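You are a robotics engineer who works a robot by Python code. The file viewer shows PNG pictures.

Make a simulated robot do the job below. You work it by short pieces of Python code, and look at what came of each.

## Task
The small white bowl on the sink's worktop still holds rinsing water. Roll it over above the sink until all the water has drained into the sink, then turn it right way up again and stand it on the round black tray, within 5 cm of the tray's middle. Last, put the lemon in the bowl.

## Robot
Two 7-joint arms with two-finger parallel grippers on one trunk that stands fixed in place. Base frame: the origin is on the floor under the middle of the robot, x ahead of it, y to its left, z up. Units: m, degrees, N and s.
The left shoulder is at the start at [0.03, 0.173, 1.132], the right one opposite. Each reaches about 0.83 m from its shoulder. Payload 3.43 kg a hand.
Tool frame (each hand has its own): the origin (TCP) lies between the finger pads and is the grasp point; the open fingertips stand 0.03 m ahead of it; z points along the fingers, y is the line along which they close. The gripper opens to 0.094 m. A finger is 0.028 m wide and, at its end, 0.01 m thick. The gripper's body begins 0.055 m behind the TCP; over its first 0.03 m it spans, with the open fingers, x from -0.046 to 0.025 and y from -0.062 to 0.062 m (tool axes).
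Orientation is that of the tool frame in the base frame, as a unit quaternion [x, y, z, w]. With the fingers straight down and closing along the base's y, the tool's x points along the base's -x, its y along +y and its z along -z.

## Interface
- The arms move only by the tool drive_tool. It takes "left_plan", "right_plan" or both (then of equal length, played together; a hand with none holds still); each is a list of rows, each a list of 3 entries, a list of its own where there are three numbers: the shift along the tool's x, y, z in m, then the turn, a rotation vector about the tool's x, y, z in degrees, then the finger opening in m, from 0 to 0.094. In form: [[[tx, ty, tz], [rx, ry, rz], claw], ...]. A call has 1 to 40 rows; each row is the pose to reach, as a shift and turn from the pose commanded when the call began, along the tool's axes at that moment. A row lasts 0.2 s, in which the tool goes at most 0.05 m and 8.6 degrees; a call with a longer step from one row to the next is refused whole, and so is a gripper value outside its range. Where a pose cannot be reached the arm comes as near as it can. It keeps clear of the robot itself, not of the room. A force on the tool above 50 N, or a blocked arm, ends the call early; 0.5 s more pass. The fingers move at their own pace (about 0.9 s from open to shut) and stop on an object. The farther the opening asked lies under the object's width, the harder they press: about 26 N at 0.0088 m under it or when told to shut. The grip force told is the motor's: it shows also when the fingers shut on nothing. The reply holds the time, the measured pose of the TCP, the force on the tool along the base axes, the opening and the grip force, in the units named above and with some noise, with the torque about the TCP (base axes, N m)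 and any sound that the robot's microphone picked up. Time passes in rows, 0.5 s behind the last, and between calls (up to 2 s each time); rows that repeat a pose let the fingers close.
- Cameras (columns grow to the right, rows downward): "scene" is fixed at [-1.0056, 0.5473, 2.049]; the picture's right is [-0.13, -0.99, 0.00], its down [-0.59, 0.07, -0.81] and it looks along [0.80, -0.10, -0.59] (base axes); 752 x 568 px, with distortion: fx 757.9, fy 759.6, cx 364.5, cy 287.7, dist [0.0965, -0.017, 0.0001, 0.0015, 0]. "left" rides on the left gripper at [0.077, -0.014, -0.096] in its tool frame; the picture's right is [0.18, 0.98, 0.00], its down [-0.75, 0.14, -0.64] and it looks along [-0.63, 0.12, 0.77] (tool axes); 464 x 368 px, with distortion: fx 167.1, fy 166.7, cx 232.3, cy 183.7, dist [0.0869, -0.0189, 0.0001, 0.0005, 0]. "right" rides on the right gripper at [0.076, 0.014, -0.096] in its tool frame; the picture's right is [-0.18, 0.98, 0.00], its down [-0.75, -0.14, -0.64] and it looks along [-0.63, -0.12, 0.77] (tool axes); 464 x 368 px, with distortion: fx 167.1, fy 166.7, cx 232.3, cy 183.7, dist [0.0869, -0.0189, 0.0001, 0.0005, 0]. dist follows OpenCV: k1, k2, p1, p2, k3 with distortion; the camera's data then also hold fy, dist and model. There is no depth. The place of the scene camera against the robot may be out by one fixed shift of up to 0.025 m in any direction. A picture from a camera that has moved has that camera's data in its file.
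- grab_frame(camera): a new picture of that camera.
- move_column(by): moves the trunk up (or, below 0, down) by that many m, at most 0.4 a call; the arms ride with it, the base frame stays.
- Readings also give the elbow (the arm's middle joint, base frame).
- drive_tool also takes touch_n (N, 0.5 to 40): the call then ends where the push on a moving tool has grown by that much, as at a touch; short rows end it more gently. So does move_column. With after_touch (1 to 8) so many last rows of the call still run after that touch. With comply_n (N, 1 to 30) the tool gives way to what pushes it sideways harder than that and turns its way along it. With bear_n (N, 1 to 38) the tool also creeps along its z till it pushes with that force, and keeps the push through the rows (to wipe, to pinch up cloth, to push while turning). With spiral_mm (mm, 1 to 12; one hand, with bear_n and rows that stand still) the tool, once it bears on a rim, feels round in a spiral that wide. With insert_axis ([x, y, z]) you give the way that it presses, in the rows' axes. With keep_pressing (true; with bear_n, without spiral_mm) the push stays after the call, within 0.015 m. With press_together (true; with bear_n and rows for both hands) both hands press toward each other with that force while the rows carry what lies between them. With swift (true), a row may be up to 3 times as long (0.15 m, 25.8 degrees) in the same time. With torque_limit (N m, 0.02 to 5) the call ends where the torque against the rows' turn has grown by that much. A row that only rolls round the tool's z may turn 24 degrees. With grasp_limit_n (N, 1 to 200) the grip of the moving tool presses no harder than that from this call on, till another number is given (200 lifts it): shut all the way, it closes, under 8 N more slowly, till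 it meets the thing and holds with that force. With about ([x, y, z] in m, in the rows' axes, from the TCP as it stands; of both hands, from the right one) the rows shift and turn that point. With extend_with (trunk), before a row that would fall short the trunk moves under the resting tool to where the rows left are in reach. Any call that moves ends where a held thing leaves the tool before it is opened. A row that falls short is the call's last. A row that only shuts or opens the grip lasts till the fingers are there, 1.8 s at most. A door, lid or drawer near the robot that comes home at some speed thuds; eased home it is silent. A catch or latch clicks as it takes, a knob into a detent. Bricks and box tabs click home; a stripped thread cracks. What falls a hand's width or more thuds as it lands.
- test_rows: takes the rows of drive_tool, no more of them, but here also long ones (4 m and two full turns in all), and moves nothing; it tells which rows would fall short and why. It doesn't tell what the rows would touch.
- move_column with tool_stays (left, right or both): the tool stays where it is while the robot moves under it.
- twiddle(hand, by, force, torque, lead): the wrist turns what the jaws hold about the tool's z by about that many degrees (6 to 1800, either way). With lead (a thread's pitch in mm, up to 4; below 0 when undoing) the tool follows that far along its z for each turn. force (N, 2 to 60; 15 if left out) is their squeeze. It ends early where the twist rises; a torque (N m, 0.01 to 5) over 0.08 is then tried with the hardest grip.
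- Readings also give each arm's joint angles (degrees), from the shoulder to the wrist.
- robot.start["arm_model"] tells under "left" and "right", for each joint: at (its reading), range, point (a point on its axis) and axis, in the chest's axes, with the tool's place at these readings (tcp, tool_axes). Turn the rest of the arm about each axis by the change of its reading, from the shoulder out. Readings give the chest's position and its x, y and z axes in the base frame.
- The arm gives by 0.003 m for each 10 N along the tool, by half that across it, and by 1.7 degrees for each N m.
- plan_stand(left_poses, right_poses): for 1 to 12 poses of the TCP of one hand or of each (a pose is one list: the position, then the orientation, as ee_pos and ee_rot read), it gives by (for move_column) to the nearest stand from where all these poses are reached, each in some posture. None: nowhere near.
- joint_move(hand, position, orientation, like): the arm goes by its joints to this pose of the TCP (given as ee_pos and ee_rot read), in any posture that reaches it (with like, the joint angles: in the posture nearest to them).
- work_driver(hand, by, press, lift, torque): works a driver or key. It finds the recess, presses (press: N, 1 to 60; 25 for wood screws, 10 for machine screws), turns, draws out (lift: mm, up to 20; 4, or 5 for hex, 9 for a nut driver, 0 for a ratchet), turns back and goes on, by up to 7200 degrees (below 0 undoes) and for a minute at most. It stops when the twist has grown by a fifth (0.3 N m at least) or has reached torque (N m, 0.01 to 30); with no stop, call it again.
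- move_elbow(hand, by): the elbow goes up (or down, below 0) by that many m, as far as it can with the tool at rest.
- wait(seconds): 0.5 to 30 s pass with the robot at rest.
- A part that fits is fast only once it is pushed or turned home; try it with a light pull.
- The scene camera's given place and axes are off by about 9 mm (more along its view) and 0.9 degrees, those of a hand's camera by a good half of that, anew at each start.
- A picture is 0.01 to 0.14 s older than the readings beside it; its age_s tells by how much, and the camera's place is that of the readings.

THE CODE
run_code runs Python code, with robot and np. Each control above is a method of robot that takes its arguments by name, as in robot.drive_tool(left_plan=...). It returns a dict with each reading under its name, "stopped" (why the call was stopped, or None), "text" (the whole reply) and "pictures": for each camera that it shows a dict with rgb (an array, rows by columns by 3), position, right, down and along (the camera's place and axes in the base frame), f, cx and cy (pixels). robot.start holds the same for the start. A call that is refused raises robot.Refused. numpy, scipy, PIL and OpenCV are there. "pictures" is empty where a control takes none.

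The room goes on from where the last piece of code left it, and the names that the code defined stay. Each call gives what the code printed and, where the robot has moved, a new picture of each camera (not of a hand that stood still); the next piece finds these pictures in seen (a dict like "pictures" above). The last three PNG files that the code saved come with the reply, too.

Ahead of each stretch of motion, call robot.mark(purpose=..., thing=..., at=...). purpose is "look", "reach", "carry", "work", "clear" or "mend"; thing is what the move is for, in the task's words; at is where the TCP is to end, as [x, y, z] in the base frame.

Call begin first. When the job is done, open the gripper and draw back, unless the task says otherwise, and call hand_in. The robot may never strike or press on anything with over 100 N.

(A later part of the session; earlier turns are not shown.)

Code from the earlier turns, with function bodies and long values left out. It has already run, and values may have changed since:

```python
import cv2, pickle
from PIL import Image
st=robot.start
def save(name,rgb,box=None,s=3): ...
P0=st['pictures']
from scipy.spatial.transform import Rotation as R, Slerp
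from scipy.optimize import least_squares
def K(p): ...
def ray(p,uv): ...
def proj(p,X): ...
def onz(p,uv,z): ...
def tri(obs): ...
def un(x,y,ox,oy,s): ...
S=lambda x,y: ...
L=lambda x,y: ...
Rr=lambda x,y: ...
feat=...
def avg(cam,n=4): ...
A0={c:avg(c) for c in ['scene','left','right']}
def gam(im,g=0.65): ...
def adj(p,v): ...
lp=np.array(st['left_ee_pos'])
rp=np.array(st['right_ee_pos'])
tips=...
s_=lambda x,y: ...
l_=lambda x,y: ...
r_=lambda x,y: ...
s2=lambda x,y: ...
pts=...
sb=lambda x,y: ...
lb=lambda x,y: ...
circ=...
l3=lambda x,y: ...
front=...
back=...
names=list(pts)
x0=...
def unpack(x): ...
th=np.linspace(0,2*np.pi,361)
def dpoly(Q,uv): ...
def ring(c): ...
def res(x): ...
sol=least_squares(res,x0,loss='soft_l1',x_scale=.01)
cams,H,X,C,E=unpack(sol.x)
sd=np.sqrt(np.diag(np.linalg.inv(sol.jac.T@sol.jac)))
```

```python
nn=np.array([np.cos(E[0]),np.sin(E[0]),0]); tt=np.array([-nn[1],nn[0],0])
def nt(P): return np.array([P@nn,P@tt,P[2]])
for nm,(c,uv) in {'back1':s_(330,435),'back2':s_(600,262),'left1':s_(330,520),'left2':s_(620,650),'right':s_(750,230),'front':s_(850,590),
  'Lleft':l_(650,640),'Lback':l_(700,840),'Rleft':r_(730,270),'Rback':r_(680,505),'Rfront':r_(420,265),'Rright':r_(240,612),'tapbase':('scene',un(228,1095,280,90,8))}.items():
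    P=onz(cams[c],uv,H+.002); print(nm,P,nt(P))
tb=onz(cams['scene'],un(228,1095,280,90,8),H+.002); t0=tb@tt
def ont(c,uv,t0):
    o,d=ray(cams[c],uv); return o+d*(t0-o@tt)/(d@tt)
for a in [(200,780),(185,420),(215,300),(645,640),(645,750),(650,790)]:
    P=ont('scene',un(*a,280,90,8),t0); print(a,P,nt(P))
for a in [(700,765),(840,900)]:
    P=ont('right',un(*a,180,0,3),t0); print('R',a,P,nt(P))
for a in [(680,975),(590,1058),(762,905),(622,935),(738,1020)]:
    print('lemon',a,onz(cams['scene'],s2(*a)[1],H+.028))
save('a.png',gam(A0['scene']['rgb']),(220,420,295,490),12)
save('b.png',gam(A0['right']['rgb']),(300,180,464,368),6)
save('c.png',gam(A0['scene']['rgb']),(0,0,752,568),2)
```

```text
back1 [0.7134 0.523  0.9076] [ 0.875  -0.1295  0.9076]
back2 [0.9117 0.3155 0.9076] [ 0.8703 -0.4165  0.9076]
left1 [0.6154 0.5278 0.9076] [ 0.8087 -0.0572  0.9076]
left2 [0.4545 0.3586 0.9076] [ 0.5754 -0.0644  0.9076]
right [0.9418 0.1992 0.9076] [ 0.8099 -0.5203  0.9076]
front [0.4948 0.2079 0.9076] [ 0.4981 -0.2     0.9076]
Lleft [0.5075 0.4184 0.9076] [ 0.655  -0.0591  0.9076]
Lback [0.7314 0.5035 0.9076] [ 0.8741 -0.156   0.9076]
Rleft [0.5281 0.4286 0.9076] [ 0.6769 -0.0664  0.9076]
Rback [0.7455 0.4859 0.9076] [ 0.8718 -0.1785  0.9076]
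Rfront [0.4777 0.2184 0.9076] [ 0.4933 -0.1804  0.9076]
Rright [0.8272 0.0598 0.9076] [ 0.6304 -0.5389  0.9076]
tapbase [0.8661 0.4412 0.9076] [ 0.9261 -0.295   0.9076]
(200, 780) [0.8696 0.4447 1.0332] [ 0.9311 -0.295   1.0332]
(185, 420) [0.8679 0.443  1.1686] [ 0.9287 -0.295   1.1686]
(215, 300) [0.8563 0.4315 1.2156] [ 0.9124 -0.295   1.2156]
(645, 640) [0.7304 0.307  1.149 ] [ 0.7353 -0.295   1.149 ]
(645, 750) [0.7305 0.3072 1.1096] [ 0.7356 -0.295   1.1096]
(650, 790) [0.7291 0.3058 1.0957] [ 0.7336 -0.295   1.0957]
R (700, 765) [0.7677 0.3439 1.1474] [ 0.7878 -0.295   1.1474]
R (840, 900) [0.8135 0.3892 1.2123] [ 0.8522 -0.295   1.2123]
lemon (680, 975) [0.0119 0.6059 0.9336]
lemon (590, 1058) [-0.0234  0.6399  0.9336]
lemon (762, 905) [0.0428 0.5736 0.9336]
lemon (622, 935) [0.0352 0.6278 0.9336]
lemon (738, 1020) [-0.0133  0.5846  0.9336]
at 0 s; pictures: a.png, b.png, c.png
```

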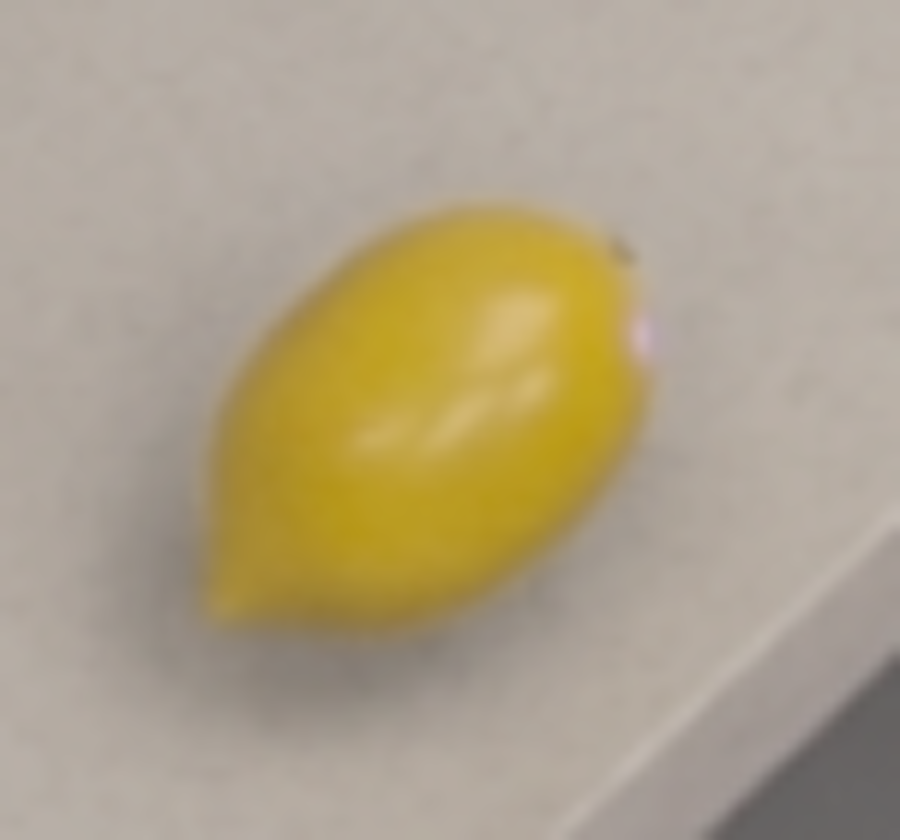

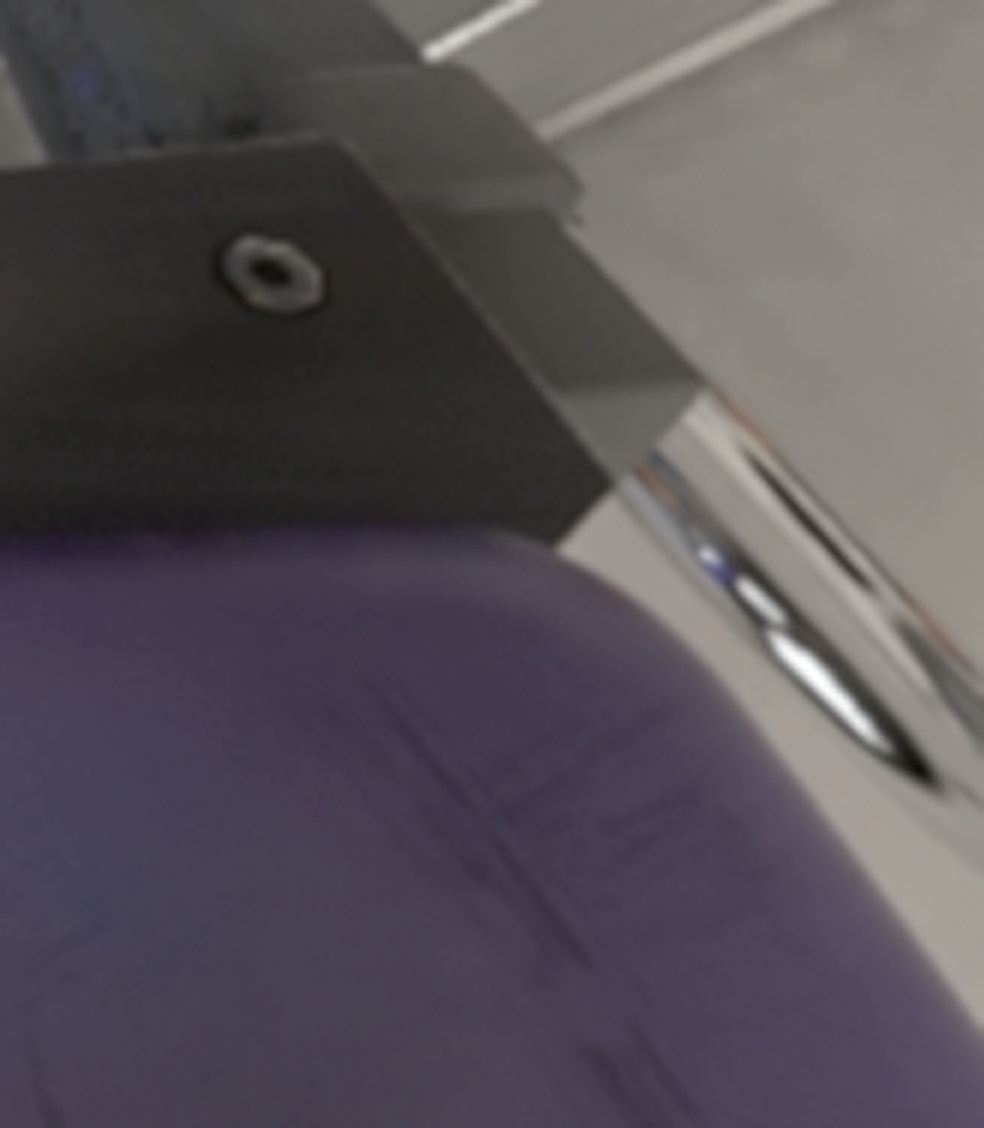

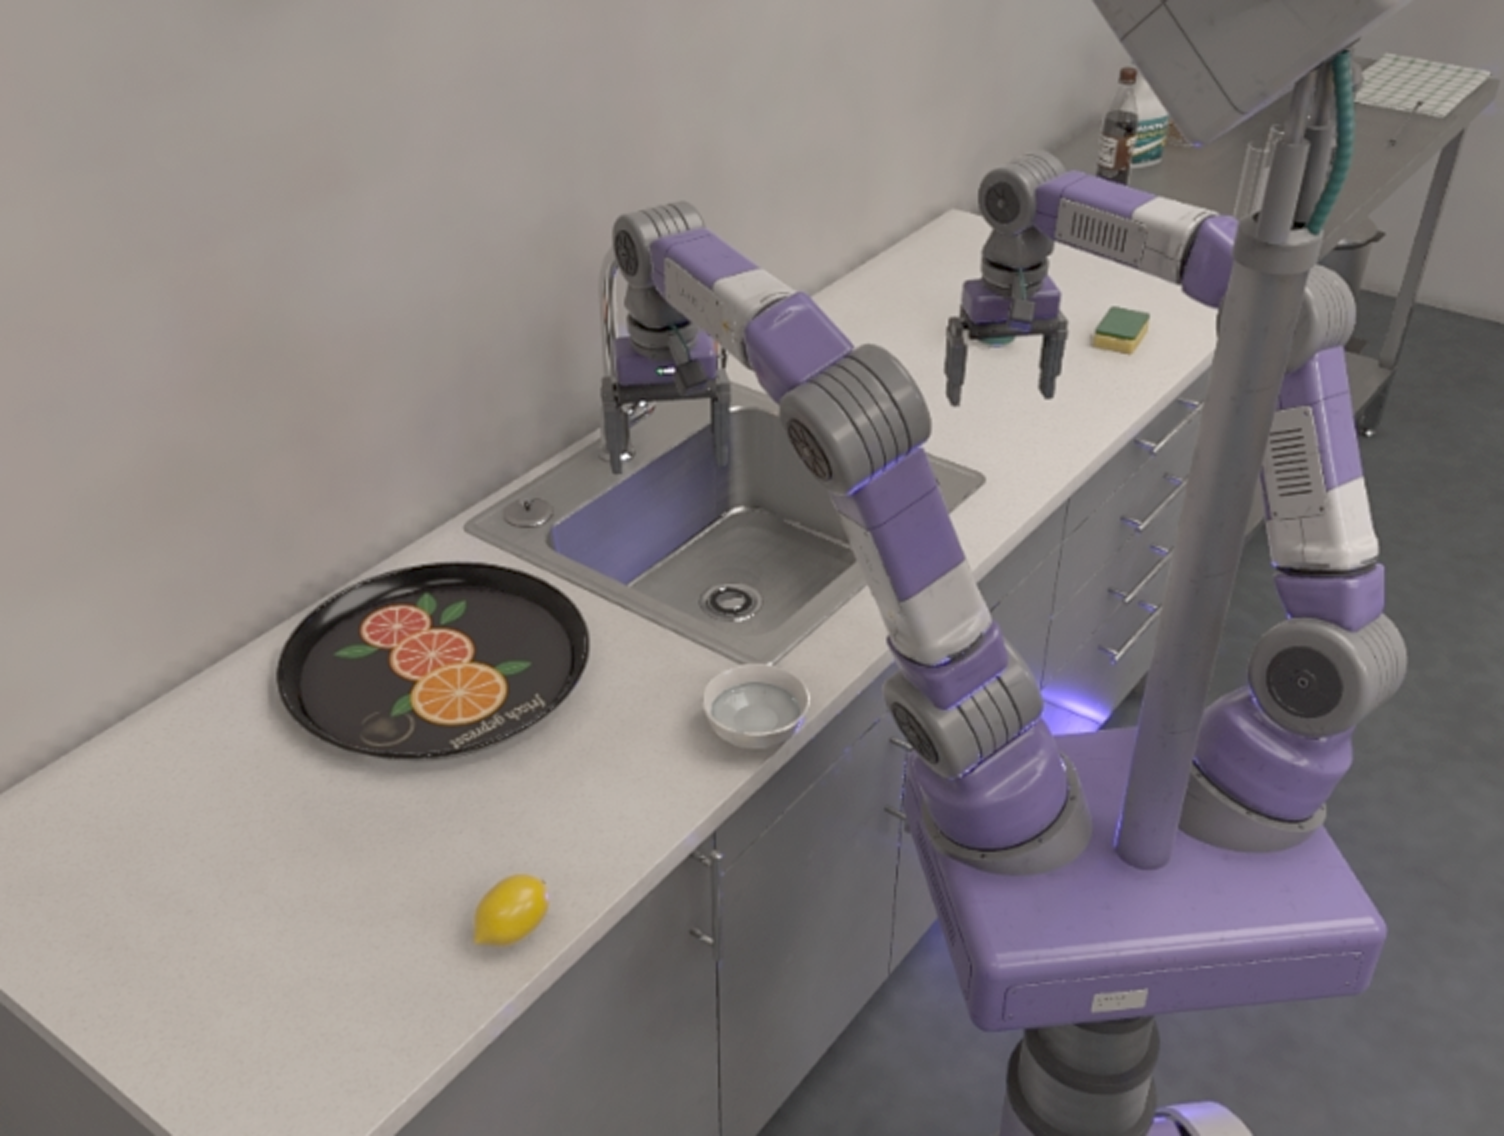

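```python
AM=st['arm_model']['left']; chest=np.array(st['chest position'])
def fk(q,ch=None):
    ch=chest if ch is None else ch
    Rm=np.eye(3);p=np.zeros(3);J=[];Ax=[]
    for i in range(7):
        a=np.array(AM['axis'][i]);a=a/np.linalg.norm(a);c=np.array(AM['point'][i])
        J.append(Rm@c+p+ch);Ax.append(Rm@a)
        Ri=R.from_rotvec(a*np.radians(q[i]-AM['at'][i])).as_matrix()
        p=p+Rm@(c-Ri@c);Rm=Rm@Ri
    return Rm@np.array(AM['tcp'])+p+ch,R.from_matrix(Rm@np.array(AM['tool_axes']).T),np.array(J),np.array(Ax)
def ik(q,p,Q):
    q=np.array(q,float)
    for _ in range(60):
        P,Rt,J,Ax=fk(q); e=np.r_[p-P,(Q*Rt.inv()).as_rotvec()]
        if np.linalg.norm(e)<1e-4: break
        Jm=np.r_[np.cross(Ax,P-J).T,Ax.T]
        q+=np.clip(np.degrees(Jm.T@np.linalg.solve(Jm@Jm.T+1e-4*np.eye(6),e)),-8,8)
    return q,np.linalg.norm(e)
DOWN=R.from_quat([0,1,0,0]); Z=np.array([0,0,1.])
rz=lambda a:R.from_euler('z',a,degrees=True); rx=lambda a:R.from_euler('x',a,degrees=True)
def rows(cur,poses):
    p0,Q0=cur
    return [[Q0.inv().apply(p-p0).tolist(),np.degrees((Q0.inv()*Q).as_rotvec()).tolist(),float(g)] for p,Q,g in poses]
def ease(s): return s*s*(3-2*s)
def seg(a,b,n,f=ease):
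    sl=Slerp([0,1],R.concatenate([a[1],b[1]]))
    return [(a[0]+(b[0]-a[0])*f(s),sl(f(s)),a[2]+(b[2]-a[2])*f(s)) for s in np.arange(1,n+1)/n]
ALPHA=23
Gp=np.array([0,.0595,.002]); GQ=rx(-ALPHA)*DOWN     # tool in the bowl's frame (origin: middle of rim)
print(GQ.as_matrix())
def tool(c,yaw,roll,g=0.):
    B=rz(yaw)*rx(roll); return (np.array(c)+B.apply(Gp),B*GQ,g)
cur=(lp.copy(),DOWN); q0=np.array(st['left_joint angles'])
bc=C['rim'][:3].copy()
def show(poses,q,every=3):
    for i,(p,Q,g) in enumerate(poses):
        q,e=ik(q,p,Q); J=fk(q)[2]
        if i%every==0 or i==len(poses)-1: print(i,p.round(3),q.round(0),round(e,4),'elb',J[3].round(2),'wr',J[5].round(2))
    return q
for yaw in (0,15):
    print('yaw',yaw)
    g=tool(bc,0,0,.03)
    path=seg((*cur,.094),g,4)+seg(g,tool([.57,.33,1.0],yaw,0),4)+[tool([.57,.33,np.interp(a,[0,90,155],[1.0,1.0,1.14])],yaw,a) for a in np.linspace(10,155,16)]
    show(path,q0)
    print(robot.test_rows(left_plan=rows(cur,path))['text'])
```

```text
[[-1.      0.      0.    ]
 [ 0.      0.9205 -0.3907]
 [-0.     -0.3907 -0.9205]]
yaw 0
0 [0.294 0.412 1.222] [ 24.  -6.  -3.  96. -15.  83. -26.] 0.0 elb [0.03 0.29 1.44] wr [0.29 0.43 1.43]
3 [0.261 0.39  0.954] [ 37.  17. -16. 119.   9.  47. -58.] 0.0001 elb [0.13 0.35 1.38] wr [0.26 0.47 1.14]
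6 [0.522 0.39  0.994] [ 23.  48. -11.  58.  11.  77. -33.] 0.0 elb [0.27 0.34 1.28] wr [0.52 0.47 1.18]
9 [0.57  0.385 1.022] [ 10.  51. -20.  50.  -0.  75. -22.] 0.0 elb [0.3  0.29 1.28] wr [0.57 0.4  1.23]
12 [0.57  0.368 1.046] [-11.  50. -36.  66. -21.  62.  -3.] 0.0 elb [0.29 0.21 1.32] wr [0.57 0.28 1.23]
15 [0.57  0.341 1.059] [-28.  61. -51.  73. -37.  61.  18.] 0.0 elb [0.3  0.11 1.3 ] wr [0.57 0.17 1.18]
18 [0.57  0.311 1.092] [-36.  77. -61.  72. -48.  70.  29.] 0.0 elb [0.31 0.04 1.24] wr [0.57 0.11 1.11]
21 [0.57  0.286 1.139] [-37.  90. -71.  69. -58.  80.  34.] 0.0 elb [0.31 0.01 1.18] wr [0.57 0.1  1.06]
23 [0.57  0.275 1.163] [-34.  97. -79.  68. -65.  86.  37.] 0.0 elb [0.31 0.02 1.14] wr [0.57 0.12 1.03]
every row is in reach
yaw 15
0 [0.294 0.412 1.222] [ 24.  -6.  -3.  96. -15.  83. -26.] 0.0 elb [0.03 0.29 1.44] wr [0.29 0.43 1.43]
3 [0.261 0.39  0.954] [ 37.  17. -16. 119.   9.  47. -58.] 0.0001 elb [0.13 0.35 1.38] wr [0.26 0.47 1.14]
6 [0.509 0.388 0.994] [ 21.  42. -14.  70.  15.  67. -26.] 0.0 elb [0.25 0.34 1.31] wr [0.49 0.47 1.18]
9 [0.556 0.383 1.022] [  7.  47. -24.  58.   3.  69.  -9.] 0.0 elb [0.28 0.28 1.3 ] wr [0.55 0.39 1.23]
12 [0.56  0.367 1.046] [-11.  53. -38.  60. -16.  70.   8.] 0.0001 elb [0.3 0.2 1.3] wr [0.58 0.28 1.23]
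15 [0.567 0.34  1.059] [-21.  67. -49.  55. -30.  79.  19.] 0.0001 elb [0.33 0.13 1.26] wr [0.61 0.18 1.18]
18 [0.575 0.312 1.092] [-23.  82. -59.  44. -41.  93.  20.] 0.0 elb [0.34 0.09 1.19] wr [0.63 0.11 1.11]
21 [0.581 0.288 1.139] [-21.  93. -70.  38. -55. 102.  16.] 0.0 elb [0.34 0.08 1.14] wr [0.63 0.1  1.06]
23 [0.584 0.277 1.163] [-20.  97. -78.  42. -65. 103.  16.] 0.0 elb [0.34 0.08 1.11] wr [0.62 0.13 1.03]
every row is in reach
at 0 s; pictures: scene
```

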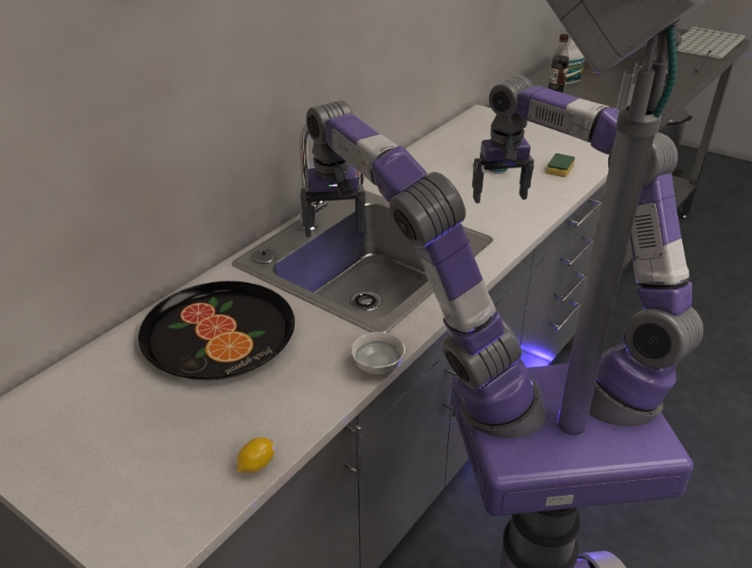

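```python
def line(a,b,n=12): return np.linspace(a,b,n)
tap=np.r_[line([.73,.307,1.06],[.73,.307,1.17]),[np.array([0,0,1.17+.097*np.sin(a)])+nn*(.832-.097*np.cos(a))-.295*tt for a in np.linspace(0,np.pi,16)],line([.866,.441,.9],[.866,.441,1.17])]
rh=np.array([rp+[x,y,z] for x in (-.014,.014) for y in (-.064,.064) for z in np.linspace(-.03,.055,5)]+[rp+[x,y,z] for x in (-.03,0,.046) for y in (-.064,0,.064) for z in (.055,.085,.11)]+[rp+[-.09,.03,.09]])
def body(q):
    P,Q,J,Ax=fk(q)
    s=[(x,.055) for x in line(J[1],J[3])]+[(J[3]+k*Ax[3],.055) for k in(-.025,.025)]+[(x,.043) for x in line(J[4],J[5])]+[(J[5]+k*Ax[5],.04) for k in(-.02,.02)]+[(x,.04) for x in line(J[5],P+Q.apply([0,0,-.1]),5)]
    s+=[(P+Q.apply([x,y,z]),.003) for x in(-.046,.03) for y in(-.064,.064) for z in(-.055,-.11)]+[(P+Q.apply([.08,-.014,-.105]),.025)]
    return np.array([a for a,b in s]),np.array([b for a,b in s])
def clear(q):
    X_,r=body(q)
    f=lambda O:(np.linalg.norm(X_[:,None]-O[None],axis=2)-r[:,None]).min()
    m=X_@nn+r>E[1]
    return np.array([f(tap)-.014,f(rh),(X_[m,2]-r[m]).min()-H if m.any() else 1])
def show(poses,q,every=3):
    mn=np.ones(3)
    for i,(p,Q,g) in enumerate(poses):
        q,e=ik(q,p,Q); J=fk(q)[2]; c=clear(q); mn=np.minimum(mn,c)
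        if i%every==0 or i==len(poses)-1: print(i,p.round(3),q.round(0),round(e,3),'elb',J[3].round(2),'wr',J[5].round(2),'tap/rh/top',c.round(3))
    print('min',mn.round(3)); return q
Gp=np.array([0,-.0595,.002]); GQ=rx(ALPHA)*DOWN
def tool(c,yaw,roll,g=0.):
    B=rz(yaw)*rx(-roll); return (np.array(c)+B.apply(Gp),B*GQ,g)
for yg,y0,y1 in ((20,20,20),(15,10,30)):
    g=tool(bc,yg,0,.03); cs=[.56,.295]
    path=seg((*cur,.094),g,4)+seg(g,tool([*cs,.99],y0,0),6,lambda s:s)+[tool([*cs,np.interp(a,[0,90,155],[.99,1.0,1.14])],np.interp(a,[0,100],[y0,y1]),a) for a in np.linspace(10,155,15)]
    q=show(path,q0,2)
    print(robot.test_rows(left_plan=rows(cur,path))['text'])
```

```text
0 [0.298 0.394 1.222] [ 21.  -8.   1. 101. -22.  81. -14.] 0.0 elb [0.02 0.28 1.44] wr [0.3  0.38 1.43] tap/rh/top [0.376 0.229 0.364]
2 [0.285 0.297 1.003] [ 18.  10.  11. 138. -56.  52.  55.] 0.0 elb [0.12 0.3  1.42] wr [0.31 0.23 1.2 ] tap/rh/top [0.363 0.129 0.125]
4 [0.331 0.269 0.96 ] [ 11.  26.  10. 129. -61.  55.  70.] 0.0 elb [0.2  0.29 1.38] wr [0.36 0.19 1.15] tap/rh/top [0.316 0.085 0.077]
6 [0.431 0.257 0.973] [  9.  36.  12. 106. -55.  65.  60.] 0.0 elb [0.25 0.28 1.35] wr [0.46 0.18 1.16] tap/rh/top [0.227 0.048 0.09 ]
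8 [0.531 0.245 0.986] [  6.  50.  13.  77. -52.  77.  49.] 0.0 elb [0.3  0.25 1.3 ] wr [0.56 0.17 1.17] tap/rh/top [0.148 0.066 0.103]
10 [0.58  0.24  1.003] [  8.  54.  17.  61. -47.  79.  39.] 0.0 elb [0.31 0.26 1.27] wr [0.6 0.2 1.2] tap/rh/top [0.104 0.093 0.134]
12 [0.577 0.248 1.026] [ 21.  47.  27.  67. -35.  69.  30.] 0.0 elb [0.28 0.31 1.29] wr [0.57 0.27 1.23] tap/rh/top [0.11  0.133 0.163]
14 [0.572 0.262 1.043] [ 36.  46.  38.  70. -20.  63.  17.] 0.0 elb [0.24 0.37 1.28] wr [0.54 0.35 1.22] tap/rh/top [0.101 0.164 0.153]
16 [0.566 0.28  1.055] [50. 50. 50. 70. -7. 63.  4.] 0.0 elb [0.22 0.41 1.25] wr [0.51 0.43 1.19] tap/rh/top [0.105 0.205 0.134]
18 [0.558 0.3   1.065] [60. 59. 59. 67.  4. 68. -7.] 0.0 elb [0.2  0.44 1.19] wr [0.49 0.48 1.14] tap/rh/top [0.126 0.238 0.116]
20 [0.551 0.319 1.105] [ 64.  67.  67.  63.  14.  75. -11.] 0.0 elb [0.19 0.45 1.15] wr [0.48 0.51 1.1 ] tap/rh/top [0.157 0.27  0.131]
22 [0.545 0.335 1.137] [ 66.  76.  75.  61.  24.  79. -13.] 0.0 elb [0.19 0.45 1.11] wr [0.48 0.51 1.06] tap/rh/top [0.15  0.297 0.098]
24 [0.541 0.346 1.163] [ 65.  84.  82.  62.  33.  81. -16.] 0.0 elb [0.2  0.44 1.06] wr [0.49 0.49 1.03] tap/rh/top [0.137 0.277 0.066]
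min [0.101 0.048 0.066]
every row is in reach
0 [0.297 0.394 1.222] [ 21.  -9.   1. 101. -22.  81. -15.] 0.0 elb [0.02 0.28 1.44] wr [0.3  0.38 1.43] tap/rh/top [0.378 0.229 0.364]
2 [0.28  0.296 1.003] [ 18.   9.  12. 140. -58.  51.  53.] 0.0 elb [0.11 0.3  1.42] wr [0.3  0.23 1.2 ] tap/rh/top [0.372 0.134 0.125]
4 [0.326 0.267 0.96 ] [ 12.  25.  11. 132. -65.  54.  68.] 0.0 elb [0.19 0.29 1.39] wr [0.35 0.19 1.15] tap/rh/top [0.329 0.088 0.077]
6 [0.424 0.255 0.973] [  9.  34.  13. 110. -59.  63.  57.] 0.0 elb [0.24 0.28 1.36] wr [0.44 0.18 1.16] tap/rh/top [0.245 0.047 0.09 ]
8 [0.521 0.243 0.986] [  7.  47.  14.  84. -56.  73.  45.] 0.0 elb [0.29 0.26 1.31] wr [0.54 0.16 1.17] tap/rh/top [0.154 0.056 0.103]
10 [0.572 0.238 1.003] [  9.  52.  19.  67. -49.  76.  34.] 0.0 elb [0.3  0.26 1.28] wr [0.58 0.19 1.2 ] tap/rh/top [0.106 0.09  0.134]
12 [0.574 0.247 1.026] [ 22.  47.  28.  68. -35.  70.  27.] 0.0 elb [0.28 0.31 1.29] wr [0.57 0.27 1.23] tap/rh/top [0.112 0.135 0.163]
14 [0.572 0.262 1.043] [ 36.  46.  38.  70. -20.  63.  17.] 0.0 elb [0.24 0.37 1.28] wr [0.54 0.35 1.22] tap/rh/top [0.101 0.164 0.153]
16 [0.567 0.28  1.055] [52. 49. 50. 74. -6. 58.  6.] 0.0 elb [0.21 0.41 1.25] wr [0.5  0.42 1.19] tap/rh/top [0.105 0.202 0.134]
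18 [0.558 0.299 1.065] [65. 56. 61. 78.  6. 55. -5.] 0.0 elb [0.17 0.45 1.21] wr [0.47 0.47 1.14] tap/rh/top [0.135 0.232 0.116]
20 [0.547 0.317 1.105] [ 73.  66.  72.  78.  15.  58. -13.] 0.0 elb [0.15 0.47 1.15] wr [0.44 0.49 1.1 ] tap/rh/top [0.172 0.257 0.131]
22 [0.539 0.332 1.137] [ 75.  77.  80.  77.  23.  63. -19.] 0.0 elb [0.15 0.47 1.1 ] wr [0.44 0.5  1.06] tap/rh/top [0.164 0.275 0.099]
24 [0.533 0.342 1.163] [ 73.  88.  87.  76.  30.  67. -24.] 0.0 elb [0.16 0.46 1.04] wr [0.46 0.47 1.03] tap/rh/top [0.15  0.269 0.057]
min [0.099 0.043 0.057]
every row is in reach
at 0 s; pictures: scene
```

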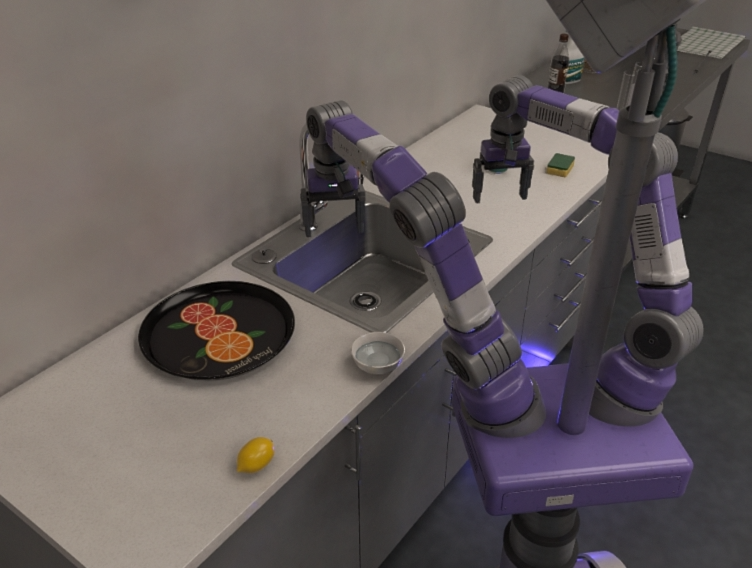

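```python
YAW=20
def bez(ps,s):
    ps=[np.array(p,float) for p in ps]
    while len(ps)>1: ps=[a*(1-s)+b*s for a,b in zip(ps,ps[1:])]
    return ps[0]
def curve(a,via,b,n,f=ease,fr=None):
    sl=Slerp([0,1],R.concatenate([a[1],b[1]])); fr=fr or f
    return [(bez([a[0],*via,b[0]],f(s)),sl(np.clip(fr(s),0,1)),a[2]+(b[2]-a[2])*fr(s)) for s in np.arange(1,n+1)/n]
def steps(poses,c=None):
    c=c or cur; P=[c]+list(poses)
    return max(np.linalg.norm(b[0]-a[0]) for a,b in zip(P,P[1:])),max(np.degrees((a[1].inv()*b[1]).magnitude()) for a,b in zip(P,P[1:]))
def go(poses,**kw):
    global cur,last
    last=robot.drive_tool(left_plan=rows(cur,poses),**kw)
    print(last['text'])
    mp=np.array(last['left_ee_pos']);mq=R.from_quat(last['left_ee_rot'])
    print('err',mp-poses[-1][0],np.degrees((mq*poses[-1][1].inv()).as_rotvec()))
    cur=(mp,mq) if last['stopped'] else (poses[-1][0].copy(),poses[-1][1])
    return last
g=tool(bc,YAW,0,.04)
tz=g[1].apply(Z)
pre=(g[0]-.065*tz,g[1],.04)
path=curve((*cur,.094),[pre[0]+[0,.01,.1]],pre,14)
print(steps(path),pre[0]); show(path,q0,4)
robot.mark(purpose='reach',thing='small white bowl',at=g[0].tolist())
go(path);
```

```text
(np.float64(0.03549291345091039), np.float64(3.234010823402659)) [0.2904 0.2511 1.0136]
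0 [0.3   0.412 1.267] [ 22.  -6.  -0.  88. -19.  90. -23.] 0.0 elb [0.03 0.28 1.44] wr [0.3  0.41 1.47] tap/rh/top [0.39  0.251 0.413]
4 [0.296 0.338 1.184] [ 19. -10.   8. 114. -26.  74.   2.] 0.0 elb [0.01 0.27 1.44] wr [0.3  0.31 1.39] tap/rh/top [0.369 0.172 0.322]
8 [0.291 0.269 1.077] [ 16.   0.  18. 133. -41.  62.  42.] 0.0 elb [0.07 0.28 1.44] wr [0.31 0.21 1.27] tap/rh/top [0.371 0.103 0.202]
12 [0.29  0.251 1.016] [ 13.  13.  19. 136. -53.  60.  67.] 0.0 elb [0.14 0.29 1.42] wr [0.32 0.18 1.21] tap/rh/top [0.363 0.082 0.134]
13 [0.29  0.251 1.014] [ 13.  14.  18. 137. -54.  60.  68.] 0.0 elb [0.14 0.29 1.41] wr [0.32 0.18 1.2 ] tap/rh/top [0.362 0.081 0.131]
min [0.362 0.081 0.131]
clock: 3.1
left_ee_pos: [0.2905, 0.2505, 1.0139]
left_ee_rot: [-0.17, 0.965, 0.197, -0.034]
left_ft_force: [1.2, -0.5, -0.1]
left_torque: [-0.01, -0.01, 0.03]
left_grip_width: 0.0401
left_grip_force: 0.0
left_joint angles: [11.1, 13.7, 16.8, 136.6, -53.4, 59.9, 67.4]
left_elbow: [0.1385, 0.2899, 1.415]
right_ee_pos: [0.4285, 0.0354, 1.2445]
right_ee_rot: [0.0, 1.0, 0.0, 0.0]
right_ft_force: [-0.8, -0.3, 0.2]
right_torque: [0.0, -0.01, -0.01]
right_grip_width: 0.0941
right_grip_force: 0.1
right_joint angles: [-38.6, 32.5, -1.8, 69.1, -15.0, 90.7, 38.4]
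right_elbow: [0.1869, -0.1421, 1.4113]
left joints allow a turn about the tool's z of: [250.0, -110.0]
trunk travel left (down, up): [-0.249, 0.161]
chest position: [-0.0005, -0.0008, 1.1326]
chest axes: [[1.0, 0.0, 0.0001], [0.0, 1.0, 0.0], [-0.0001, 0.0, 1.0]]
err [ 0.0001 -0.0006  0.0003] [ 0.0854 -0.0519 -0.0338]
at 3 s; pictures: scene, left
```

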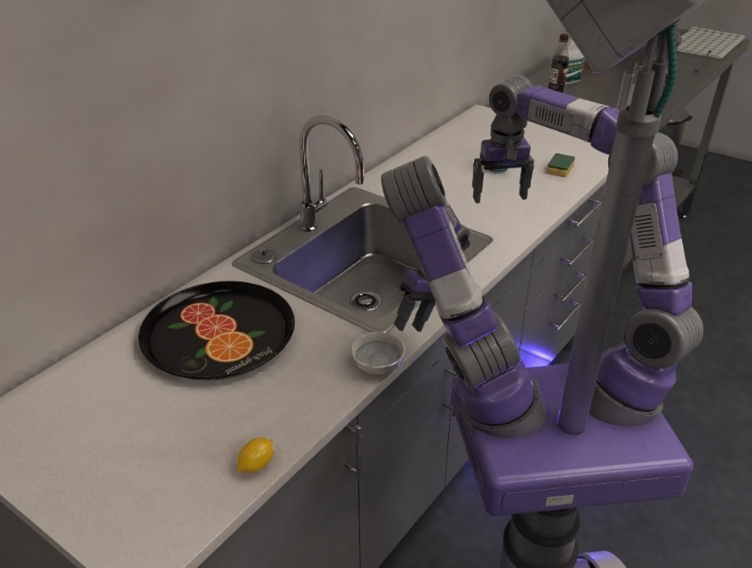

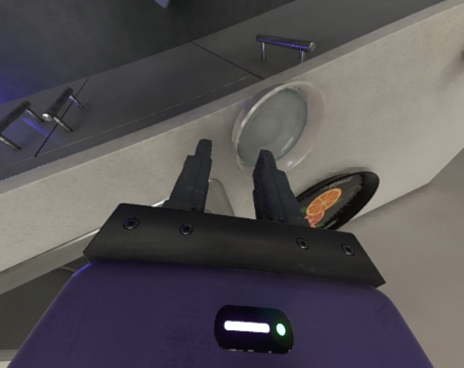

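```python
A1={c:avg(c) for c in ['scene','left']}
pose1=(np.array(last['left_ee_pos']),R.from_quat(last['left_ee_rot']))
def lcam(p,Q,v=None):
    v=sol.x[6:12] if v is None else v; D=Q*DOWN.inv()
    return adj(p,np.r_[D.apply(v[:3]),D.apply(v[3:])])
def over(name,p,box,s,curves,g=.8):
    im=cv2.resize(gam(p['rgb'],g)[box[1]:box[3],box[0]:box[2]],None,fx=s,fy=s,interpolation=cv2.INTER_CUBIC)
    for X_,col in curves:
        for u,v in proj(p,X_): cv2.circle(im,(int((u-box[0]+.5)*s),int((v-box[1]+.5)*s)),2,col,-1)
    Image.fromarray(im).save(name)
tp=np.array([pose1[0]+pose1[1].apply([x,y,.03]) for x in(-.012,.012) for y in(-.03,-.02,.02,.03)])
cv_=[(ring(C['rim'])[::10],(255,0,0)),(ring(C['water'])[::10],(0,255,255)),(tp,(0,255,0))]
c1=lcam(A1['left'],pose1[1])
over('a.png',c1,(180,65,340,205),7,cv_)
over('b.png',adj(A1['scene'],sol.x[:6]),(335,285,445,390),10,cv_)
save('c.png',np.clip((A1['left']['rgb'].astype(float)-50)*2.4,0,255),(215,68,340,192),9)
```

```text
at 3 s; pictures: a.png, b.png, c.png
```

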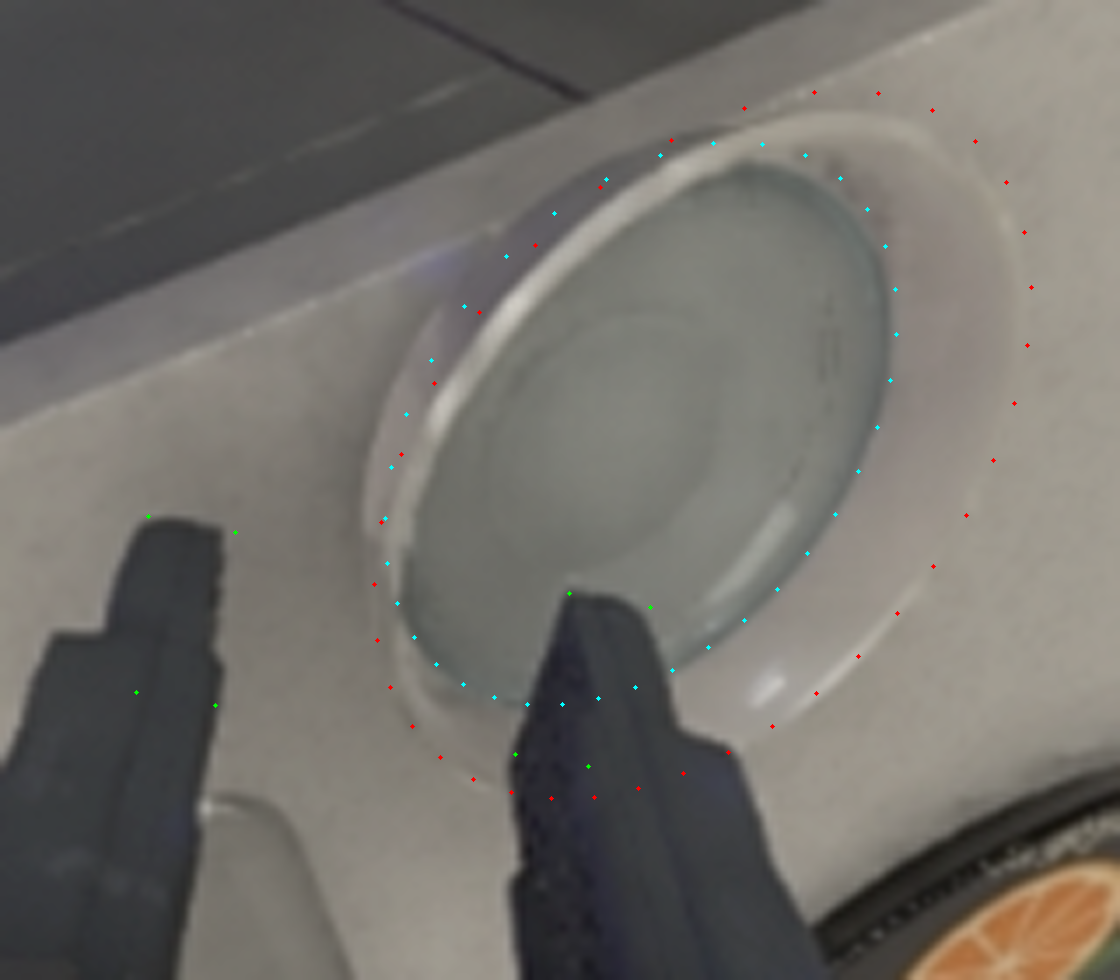

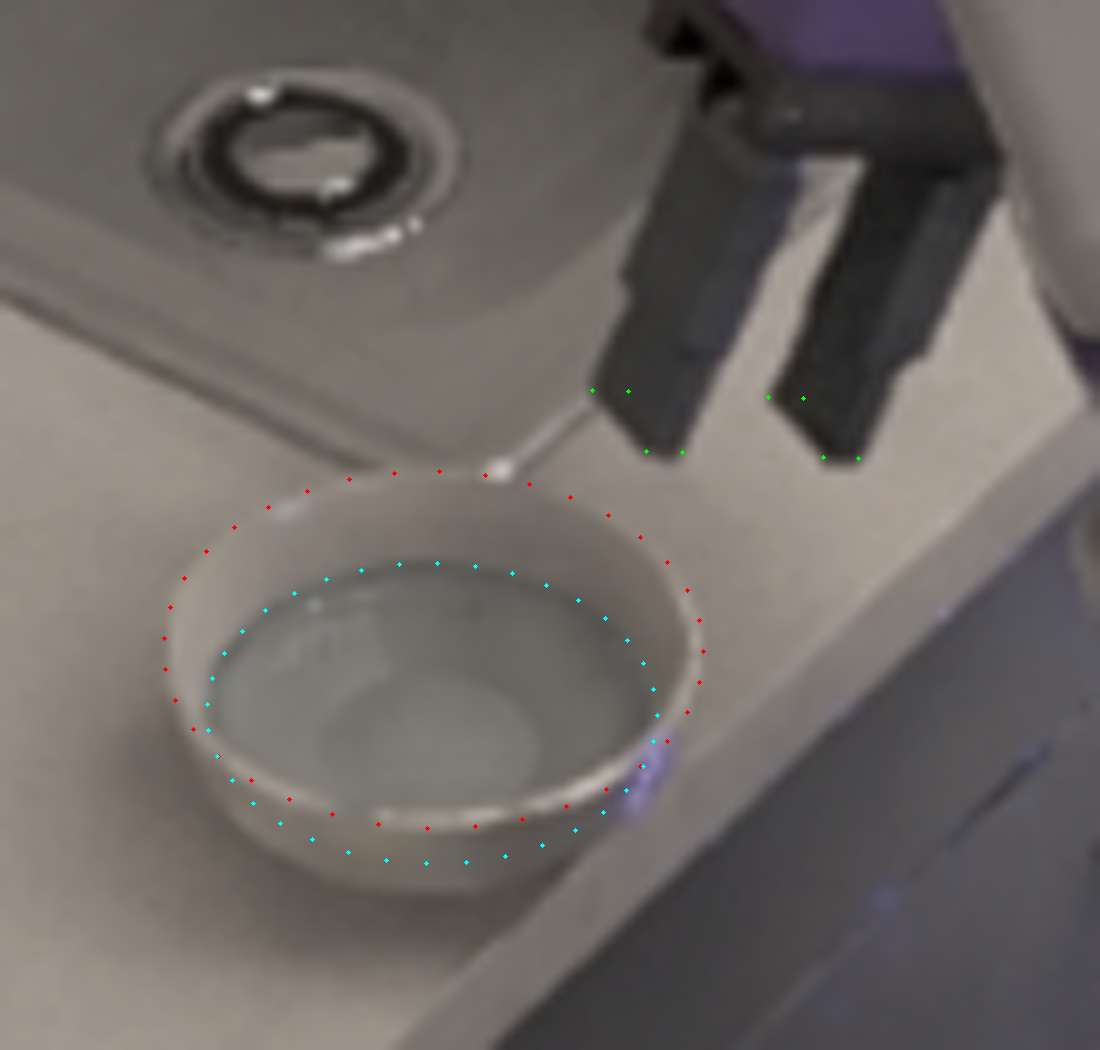

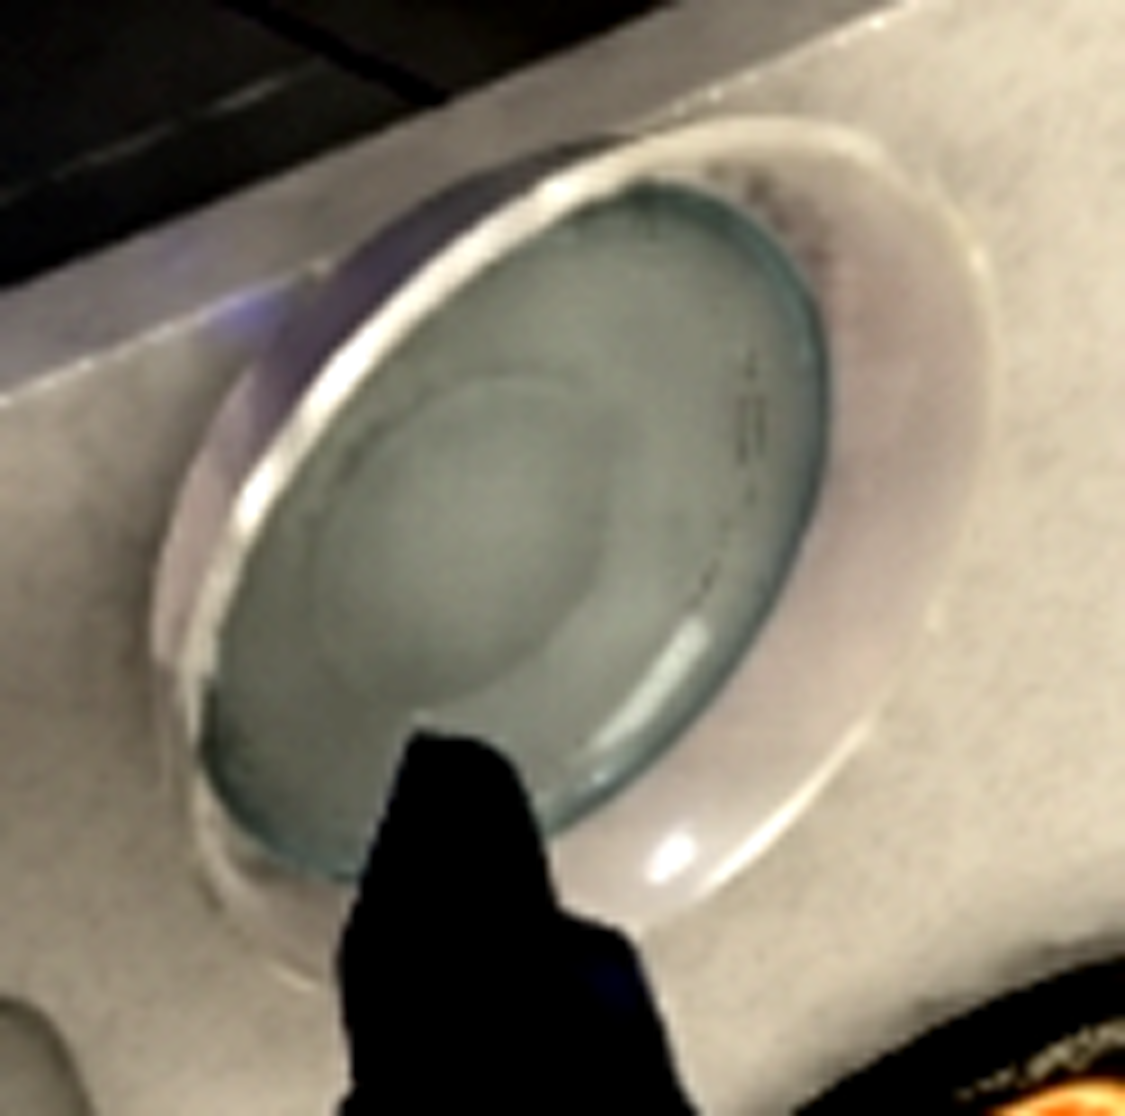

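```python
m_=lambda x,y:('l1',un(x,y,215,68,9)); m7=lambda x,y:('l1',un(x,y,180,65,7)); s1=lambda x,y:un(x,y,335,285,10)
circ['rim']+=[m_(*a) for a in [(760,115),(640,138),(530,185),(420,270),(320,375),(240,495),(192,630),(183,740),(205,880),(280,975),(715,895),(850,750),(935,620),(995,380),(985,255),(885,155)]]
circ['water']+=[m_(*a) for a in [(660,182),(750,215),(810,295),(832,400),(805,540),(740,665),(650,770),(560,835),(330,880),(260,850),(212,790)]]
front+=[m7(0,428),m7(245,333),m7(930,38),m7(800,92)]
tips+=[('scene',pose1[0]+pose1[1].apply([.012,.025,.03]),s1(665,459)),('scene',pose1[0]+pose1[1].apply([.012,-.025,.03]),s1(842,463)),
 ('l1',pose1[0]+pose1[1].apply([.012,-.0205,.03]),m7(222,527)[1]),('l1',pose1[0]+pose1[1].apply([.012,.0205,.03]),m7(567,591)[1])]
pts['orange'][0].append(m7(1035,935))
extra={'l1':(A1['left'],pose1[1])}
_unpack=unpack
def unpack(x):
    o=_unpack(x)
    for k,(p,Q) in extra.items(): o[0][k]=lcam(p,Q,x[6:12])
    return o
def res(x):
    cams,h,X,C,(a,d1,d2)=unpack(x); r=[]
    r+=list(x[:3]/.014)+list(x[3:6]/np.radians(.6))
    for i in (6,12): r+=list(x[i:i+3]/.003)+list(x[i+3:i+6]/np.radians(.35))
    for c,P,uv in tips: r+=list((proj(cams[c],P)[0]-uv)/(.6 if c=='scene' else 1.5))
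    for k in names:
        for c,uv in pts[k][0]: r+=list((proj(cams[c],X[k])[0]-uv)/(.6 if k!='nearleft' else 2))
        if pts[k][1] is not None: r.append((X[k][2]-h-pts[k][1])/.002)
    for k in circ:
        Q={c:proj(cams[c],ring(C[k])) for c in set(c for c,_ in circ[k])}
        for c,uv in circ[k]: r.append(dpoly(Q[c],uv)/.6)
    for k in ['water','bottom']: r+=list((C[k][:2]-C['rim'][:2])/.0005)
    n=np.array([np.cos(a),np.sin(a),0]); t=np.array([-n[1],n[0],0])
    for ln,d in ((front,d1),(back,d2)):
        for c,uv in ln:
            P=onz(cams[c],uv,h); P=P+n*(d-P@n)
            r.append(dpoly(proj(cams[c],np.array([P-.01*t,P+.01*t])),uv)/.8)
    return np.array(r)
sol=least_squares(res,sol.x,loss='soft_l1',x_scale=.01)
cams,H,X,C,E=unpack(sol.x); sd=np.sqrt(np.diag(np.linalg.inv(sol.jac.T@sol.jac)))
print(sol.cost,len(sol.fun),sol.x[:18].reshape(3,6),H,sd[18]); print(C); print(sd[-19:]); print(X['orange'])
# outer silhouette rays in (r,z)
im=np.full((700,800,3),255,np.uint8); c0=C['rim']
px=lambda r,z:(int(r*1e4),int((c0[2]+.005-z)*1e4))
for k in range(8): cv2.line(im,(k*100,0),(k*100,700),(220,220,220)); cv2.line(im,(0,50+k*100),(800,50+k*100),(220,220,220))
for c,uv in [m_(152,620),m_(185,470),m_(460,180),m_(560,142),('scene',s1(430,893)),('scene',s1(300,870)),('scene',s1(230,820)),('scene',s1(560,862))]:
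    Pp=[onz(cams[c],uv,z) for z in np.linspace(c0[2],H,40)]
    cv2.polylines(im,[np.array([px(np.linalg.norm(P[:2]-c0[:2]),P[2]) for P in Pp])],False,(255,0,0) if c=='scene' else (0,0,255))
for k in ['rim','water','bottom']: cv2.circle(im,px(C[k][3],C[k][2]),5,(0,150,0),-1)
cv2.line(im,px(0,H),px(.08,H),(0,0,0),2)
Image.fromarray(im).save('a.png')
print(ont('scene',(359.5,183),-.295),ont('scene',(325,117),-.295))
```

```text
57.200668053749425 244 [[ 0.0086 -0.0189  0.0038  0.0055 -0.0005 -0.0103]
 [ 0.0007 -0.0005  0.0023 -0.0109  0.0041  0.0026]
 [ 0.0076  0.0003 -0.0044 -0.0042 -0.0024 -0.0018]] 0.9082823767811059 0.0015383936053049519
{'rim': array([0.2623, 0.332 , 0.9527, 0.0596]), 'water': array([0.2627, 0.3321, 0.9336, 0.05  ]), 'bottom': array([0.2626, 0.3323, 0.9217, 0.0248]), 'tray': array([0.4235, 0.6874, 0.9305, 0.1807])}
[0.0009 0.0007 0.0009 0.0003 0.0009 0.0008 0.0009 0.0003 0.001  0.0008 0.0017 0.0004 0.0022 0.0015 0.0018 0.0008 0.0034 0.0009 0.0032]
[0.366  0.6621 0.9143]
[0.7326 0.3093 1.1121] [0.81   0.3858 1.2634]
at 3 s; pictures: a.png
```

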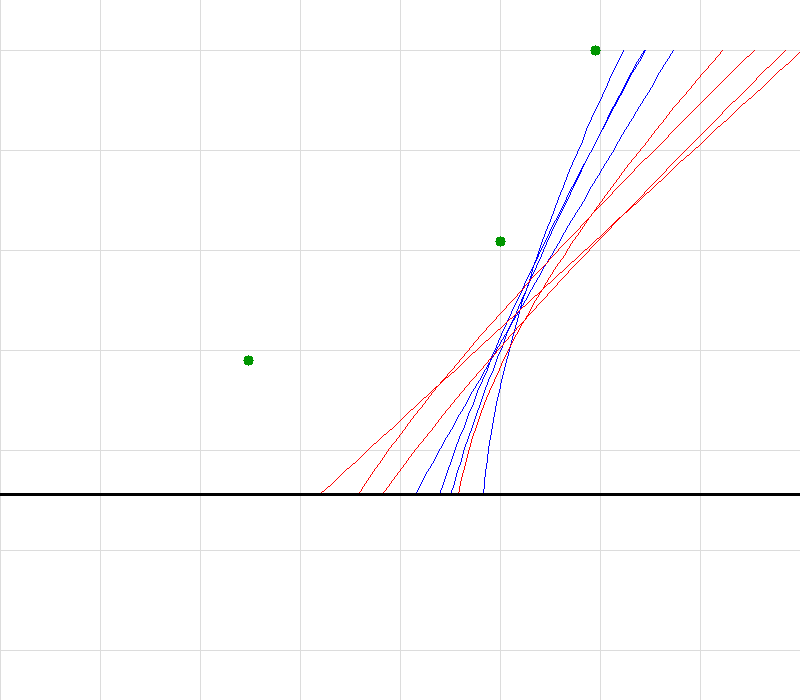

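```python
bc=C['rim'][:3].copy(); ALPHA=20
Gp=np.array([0,-.0595,.006]); GQ=rx(ALPHA)*DOWN
g=tool(bc,YAW,0,.022)
path=seg((*cur,.04),g,7)+[(g[0],g[1],0.0)]*3
robot.mark(purpose='reach',thing='small white bowl',at=g[0].tolist())
go(path);
```

```text
clock: 6.0
left_ee_pos: [0.2831, 0.2756, 0.9595]
left_ee_rot: [-0.17, 0.97, 0.172, -0.029]
left_ft_force: [-0.6, 0.4, 1.2]
left_mean force: [-0.47, 0.8, 1.34]
left_torque: [0.04, -0.04, -0.01]
left_grip_width: 0.0067
left_grip_force: 26.5
left_joint angles: [15.6, 18.9, 11.1, 139.9, -64.6, 48.9, 72.2]
left_elbow: [0.1654, 0.3041, 1.3986]
right_ee_pos: [0.4285, 0.0355, 1.2444]
right_ee_rot: [0.0, 1.0, 0.0, 0.0]
right_ft_force: [0.0, 0.8, 0.7]
right_mean force: [0.06, -0.1, -0.19]
right_torque: [0.02, -0.02, 0.02]
right_grip_width: 0.0941
right_grip_force: 0.0
right_joint angles: [-38.6, 32.5, -1.8, 69.1, -15.0, 90.7, 38.4]
right_elbow: [0.1869, -0.1421, 1.4113]
left joints allow a turn about the tool's z of: [250.0, -100.0]
trunk travel left (down, up): [-0.249, 0.161]
chest position: [-0.0005, -0.0008, 1.1326]
chest axes: [[1.0, 0.0, 0.0001], [0.0, 1.0, 0.0], [-0.0001, 0.0, 1.0]]
err [ 0.0004 -0.0005  0.0008] [ 0.1261 -0.0895 -0.1413]
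at 6 s; pictures: scene, left
```

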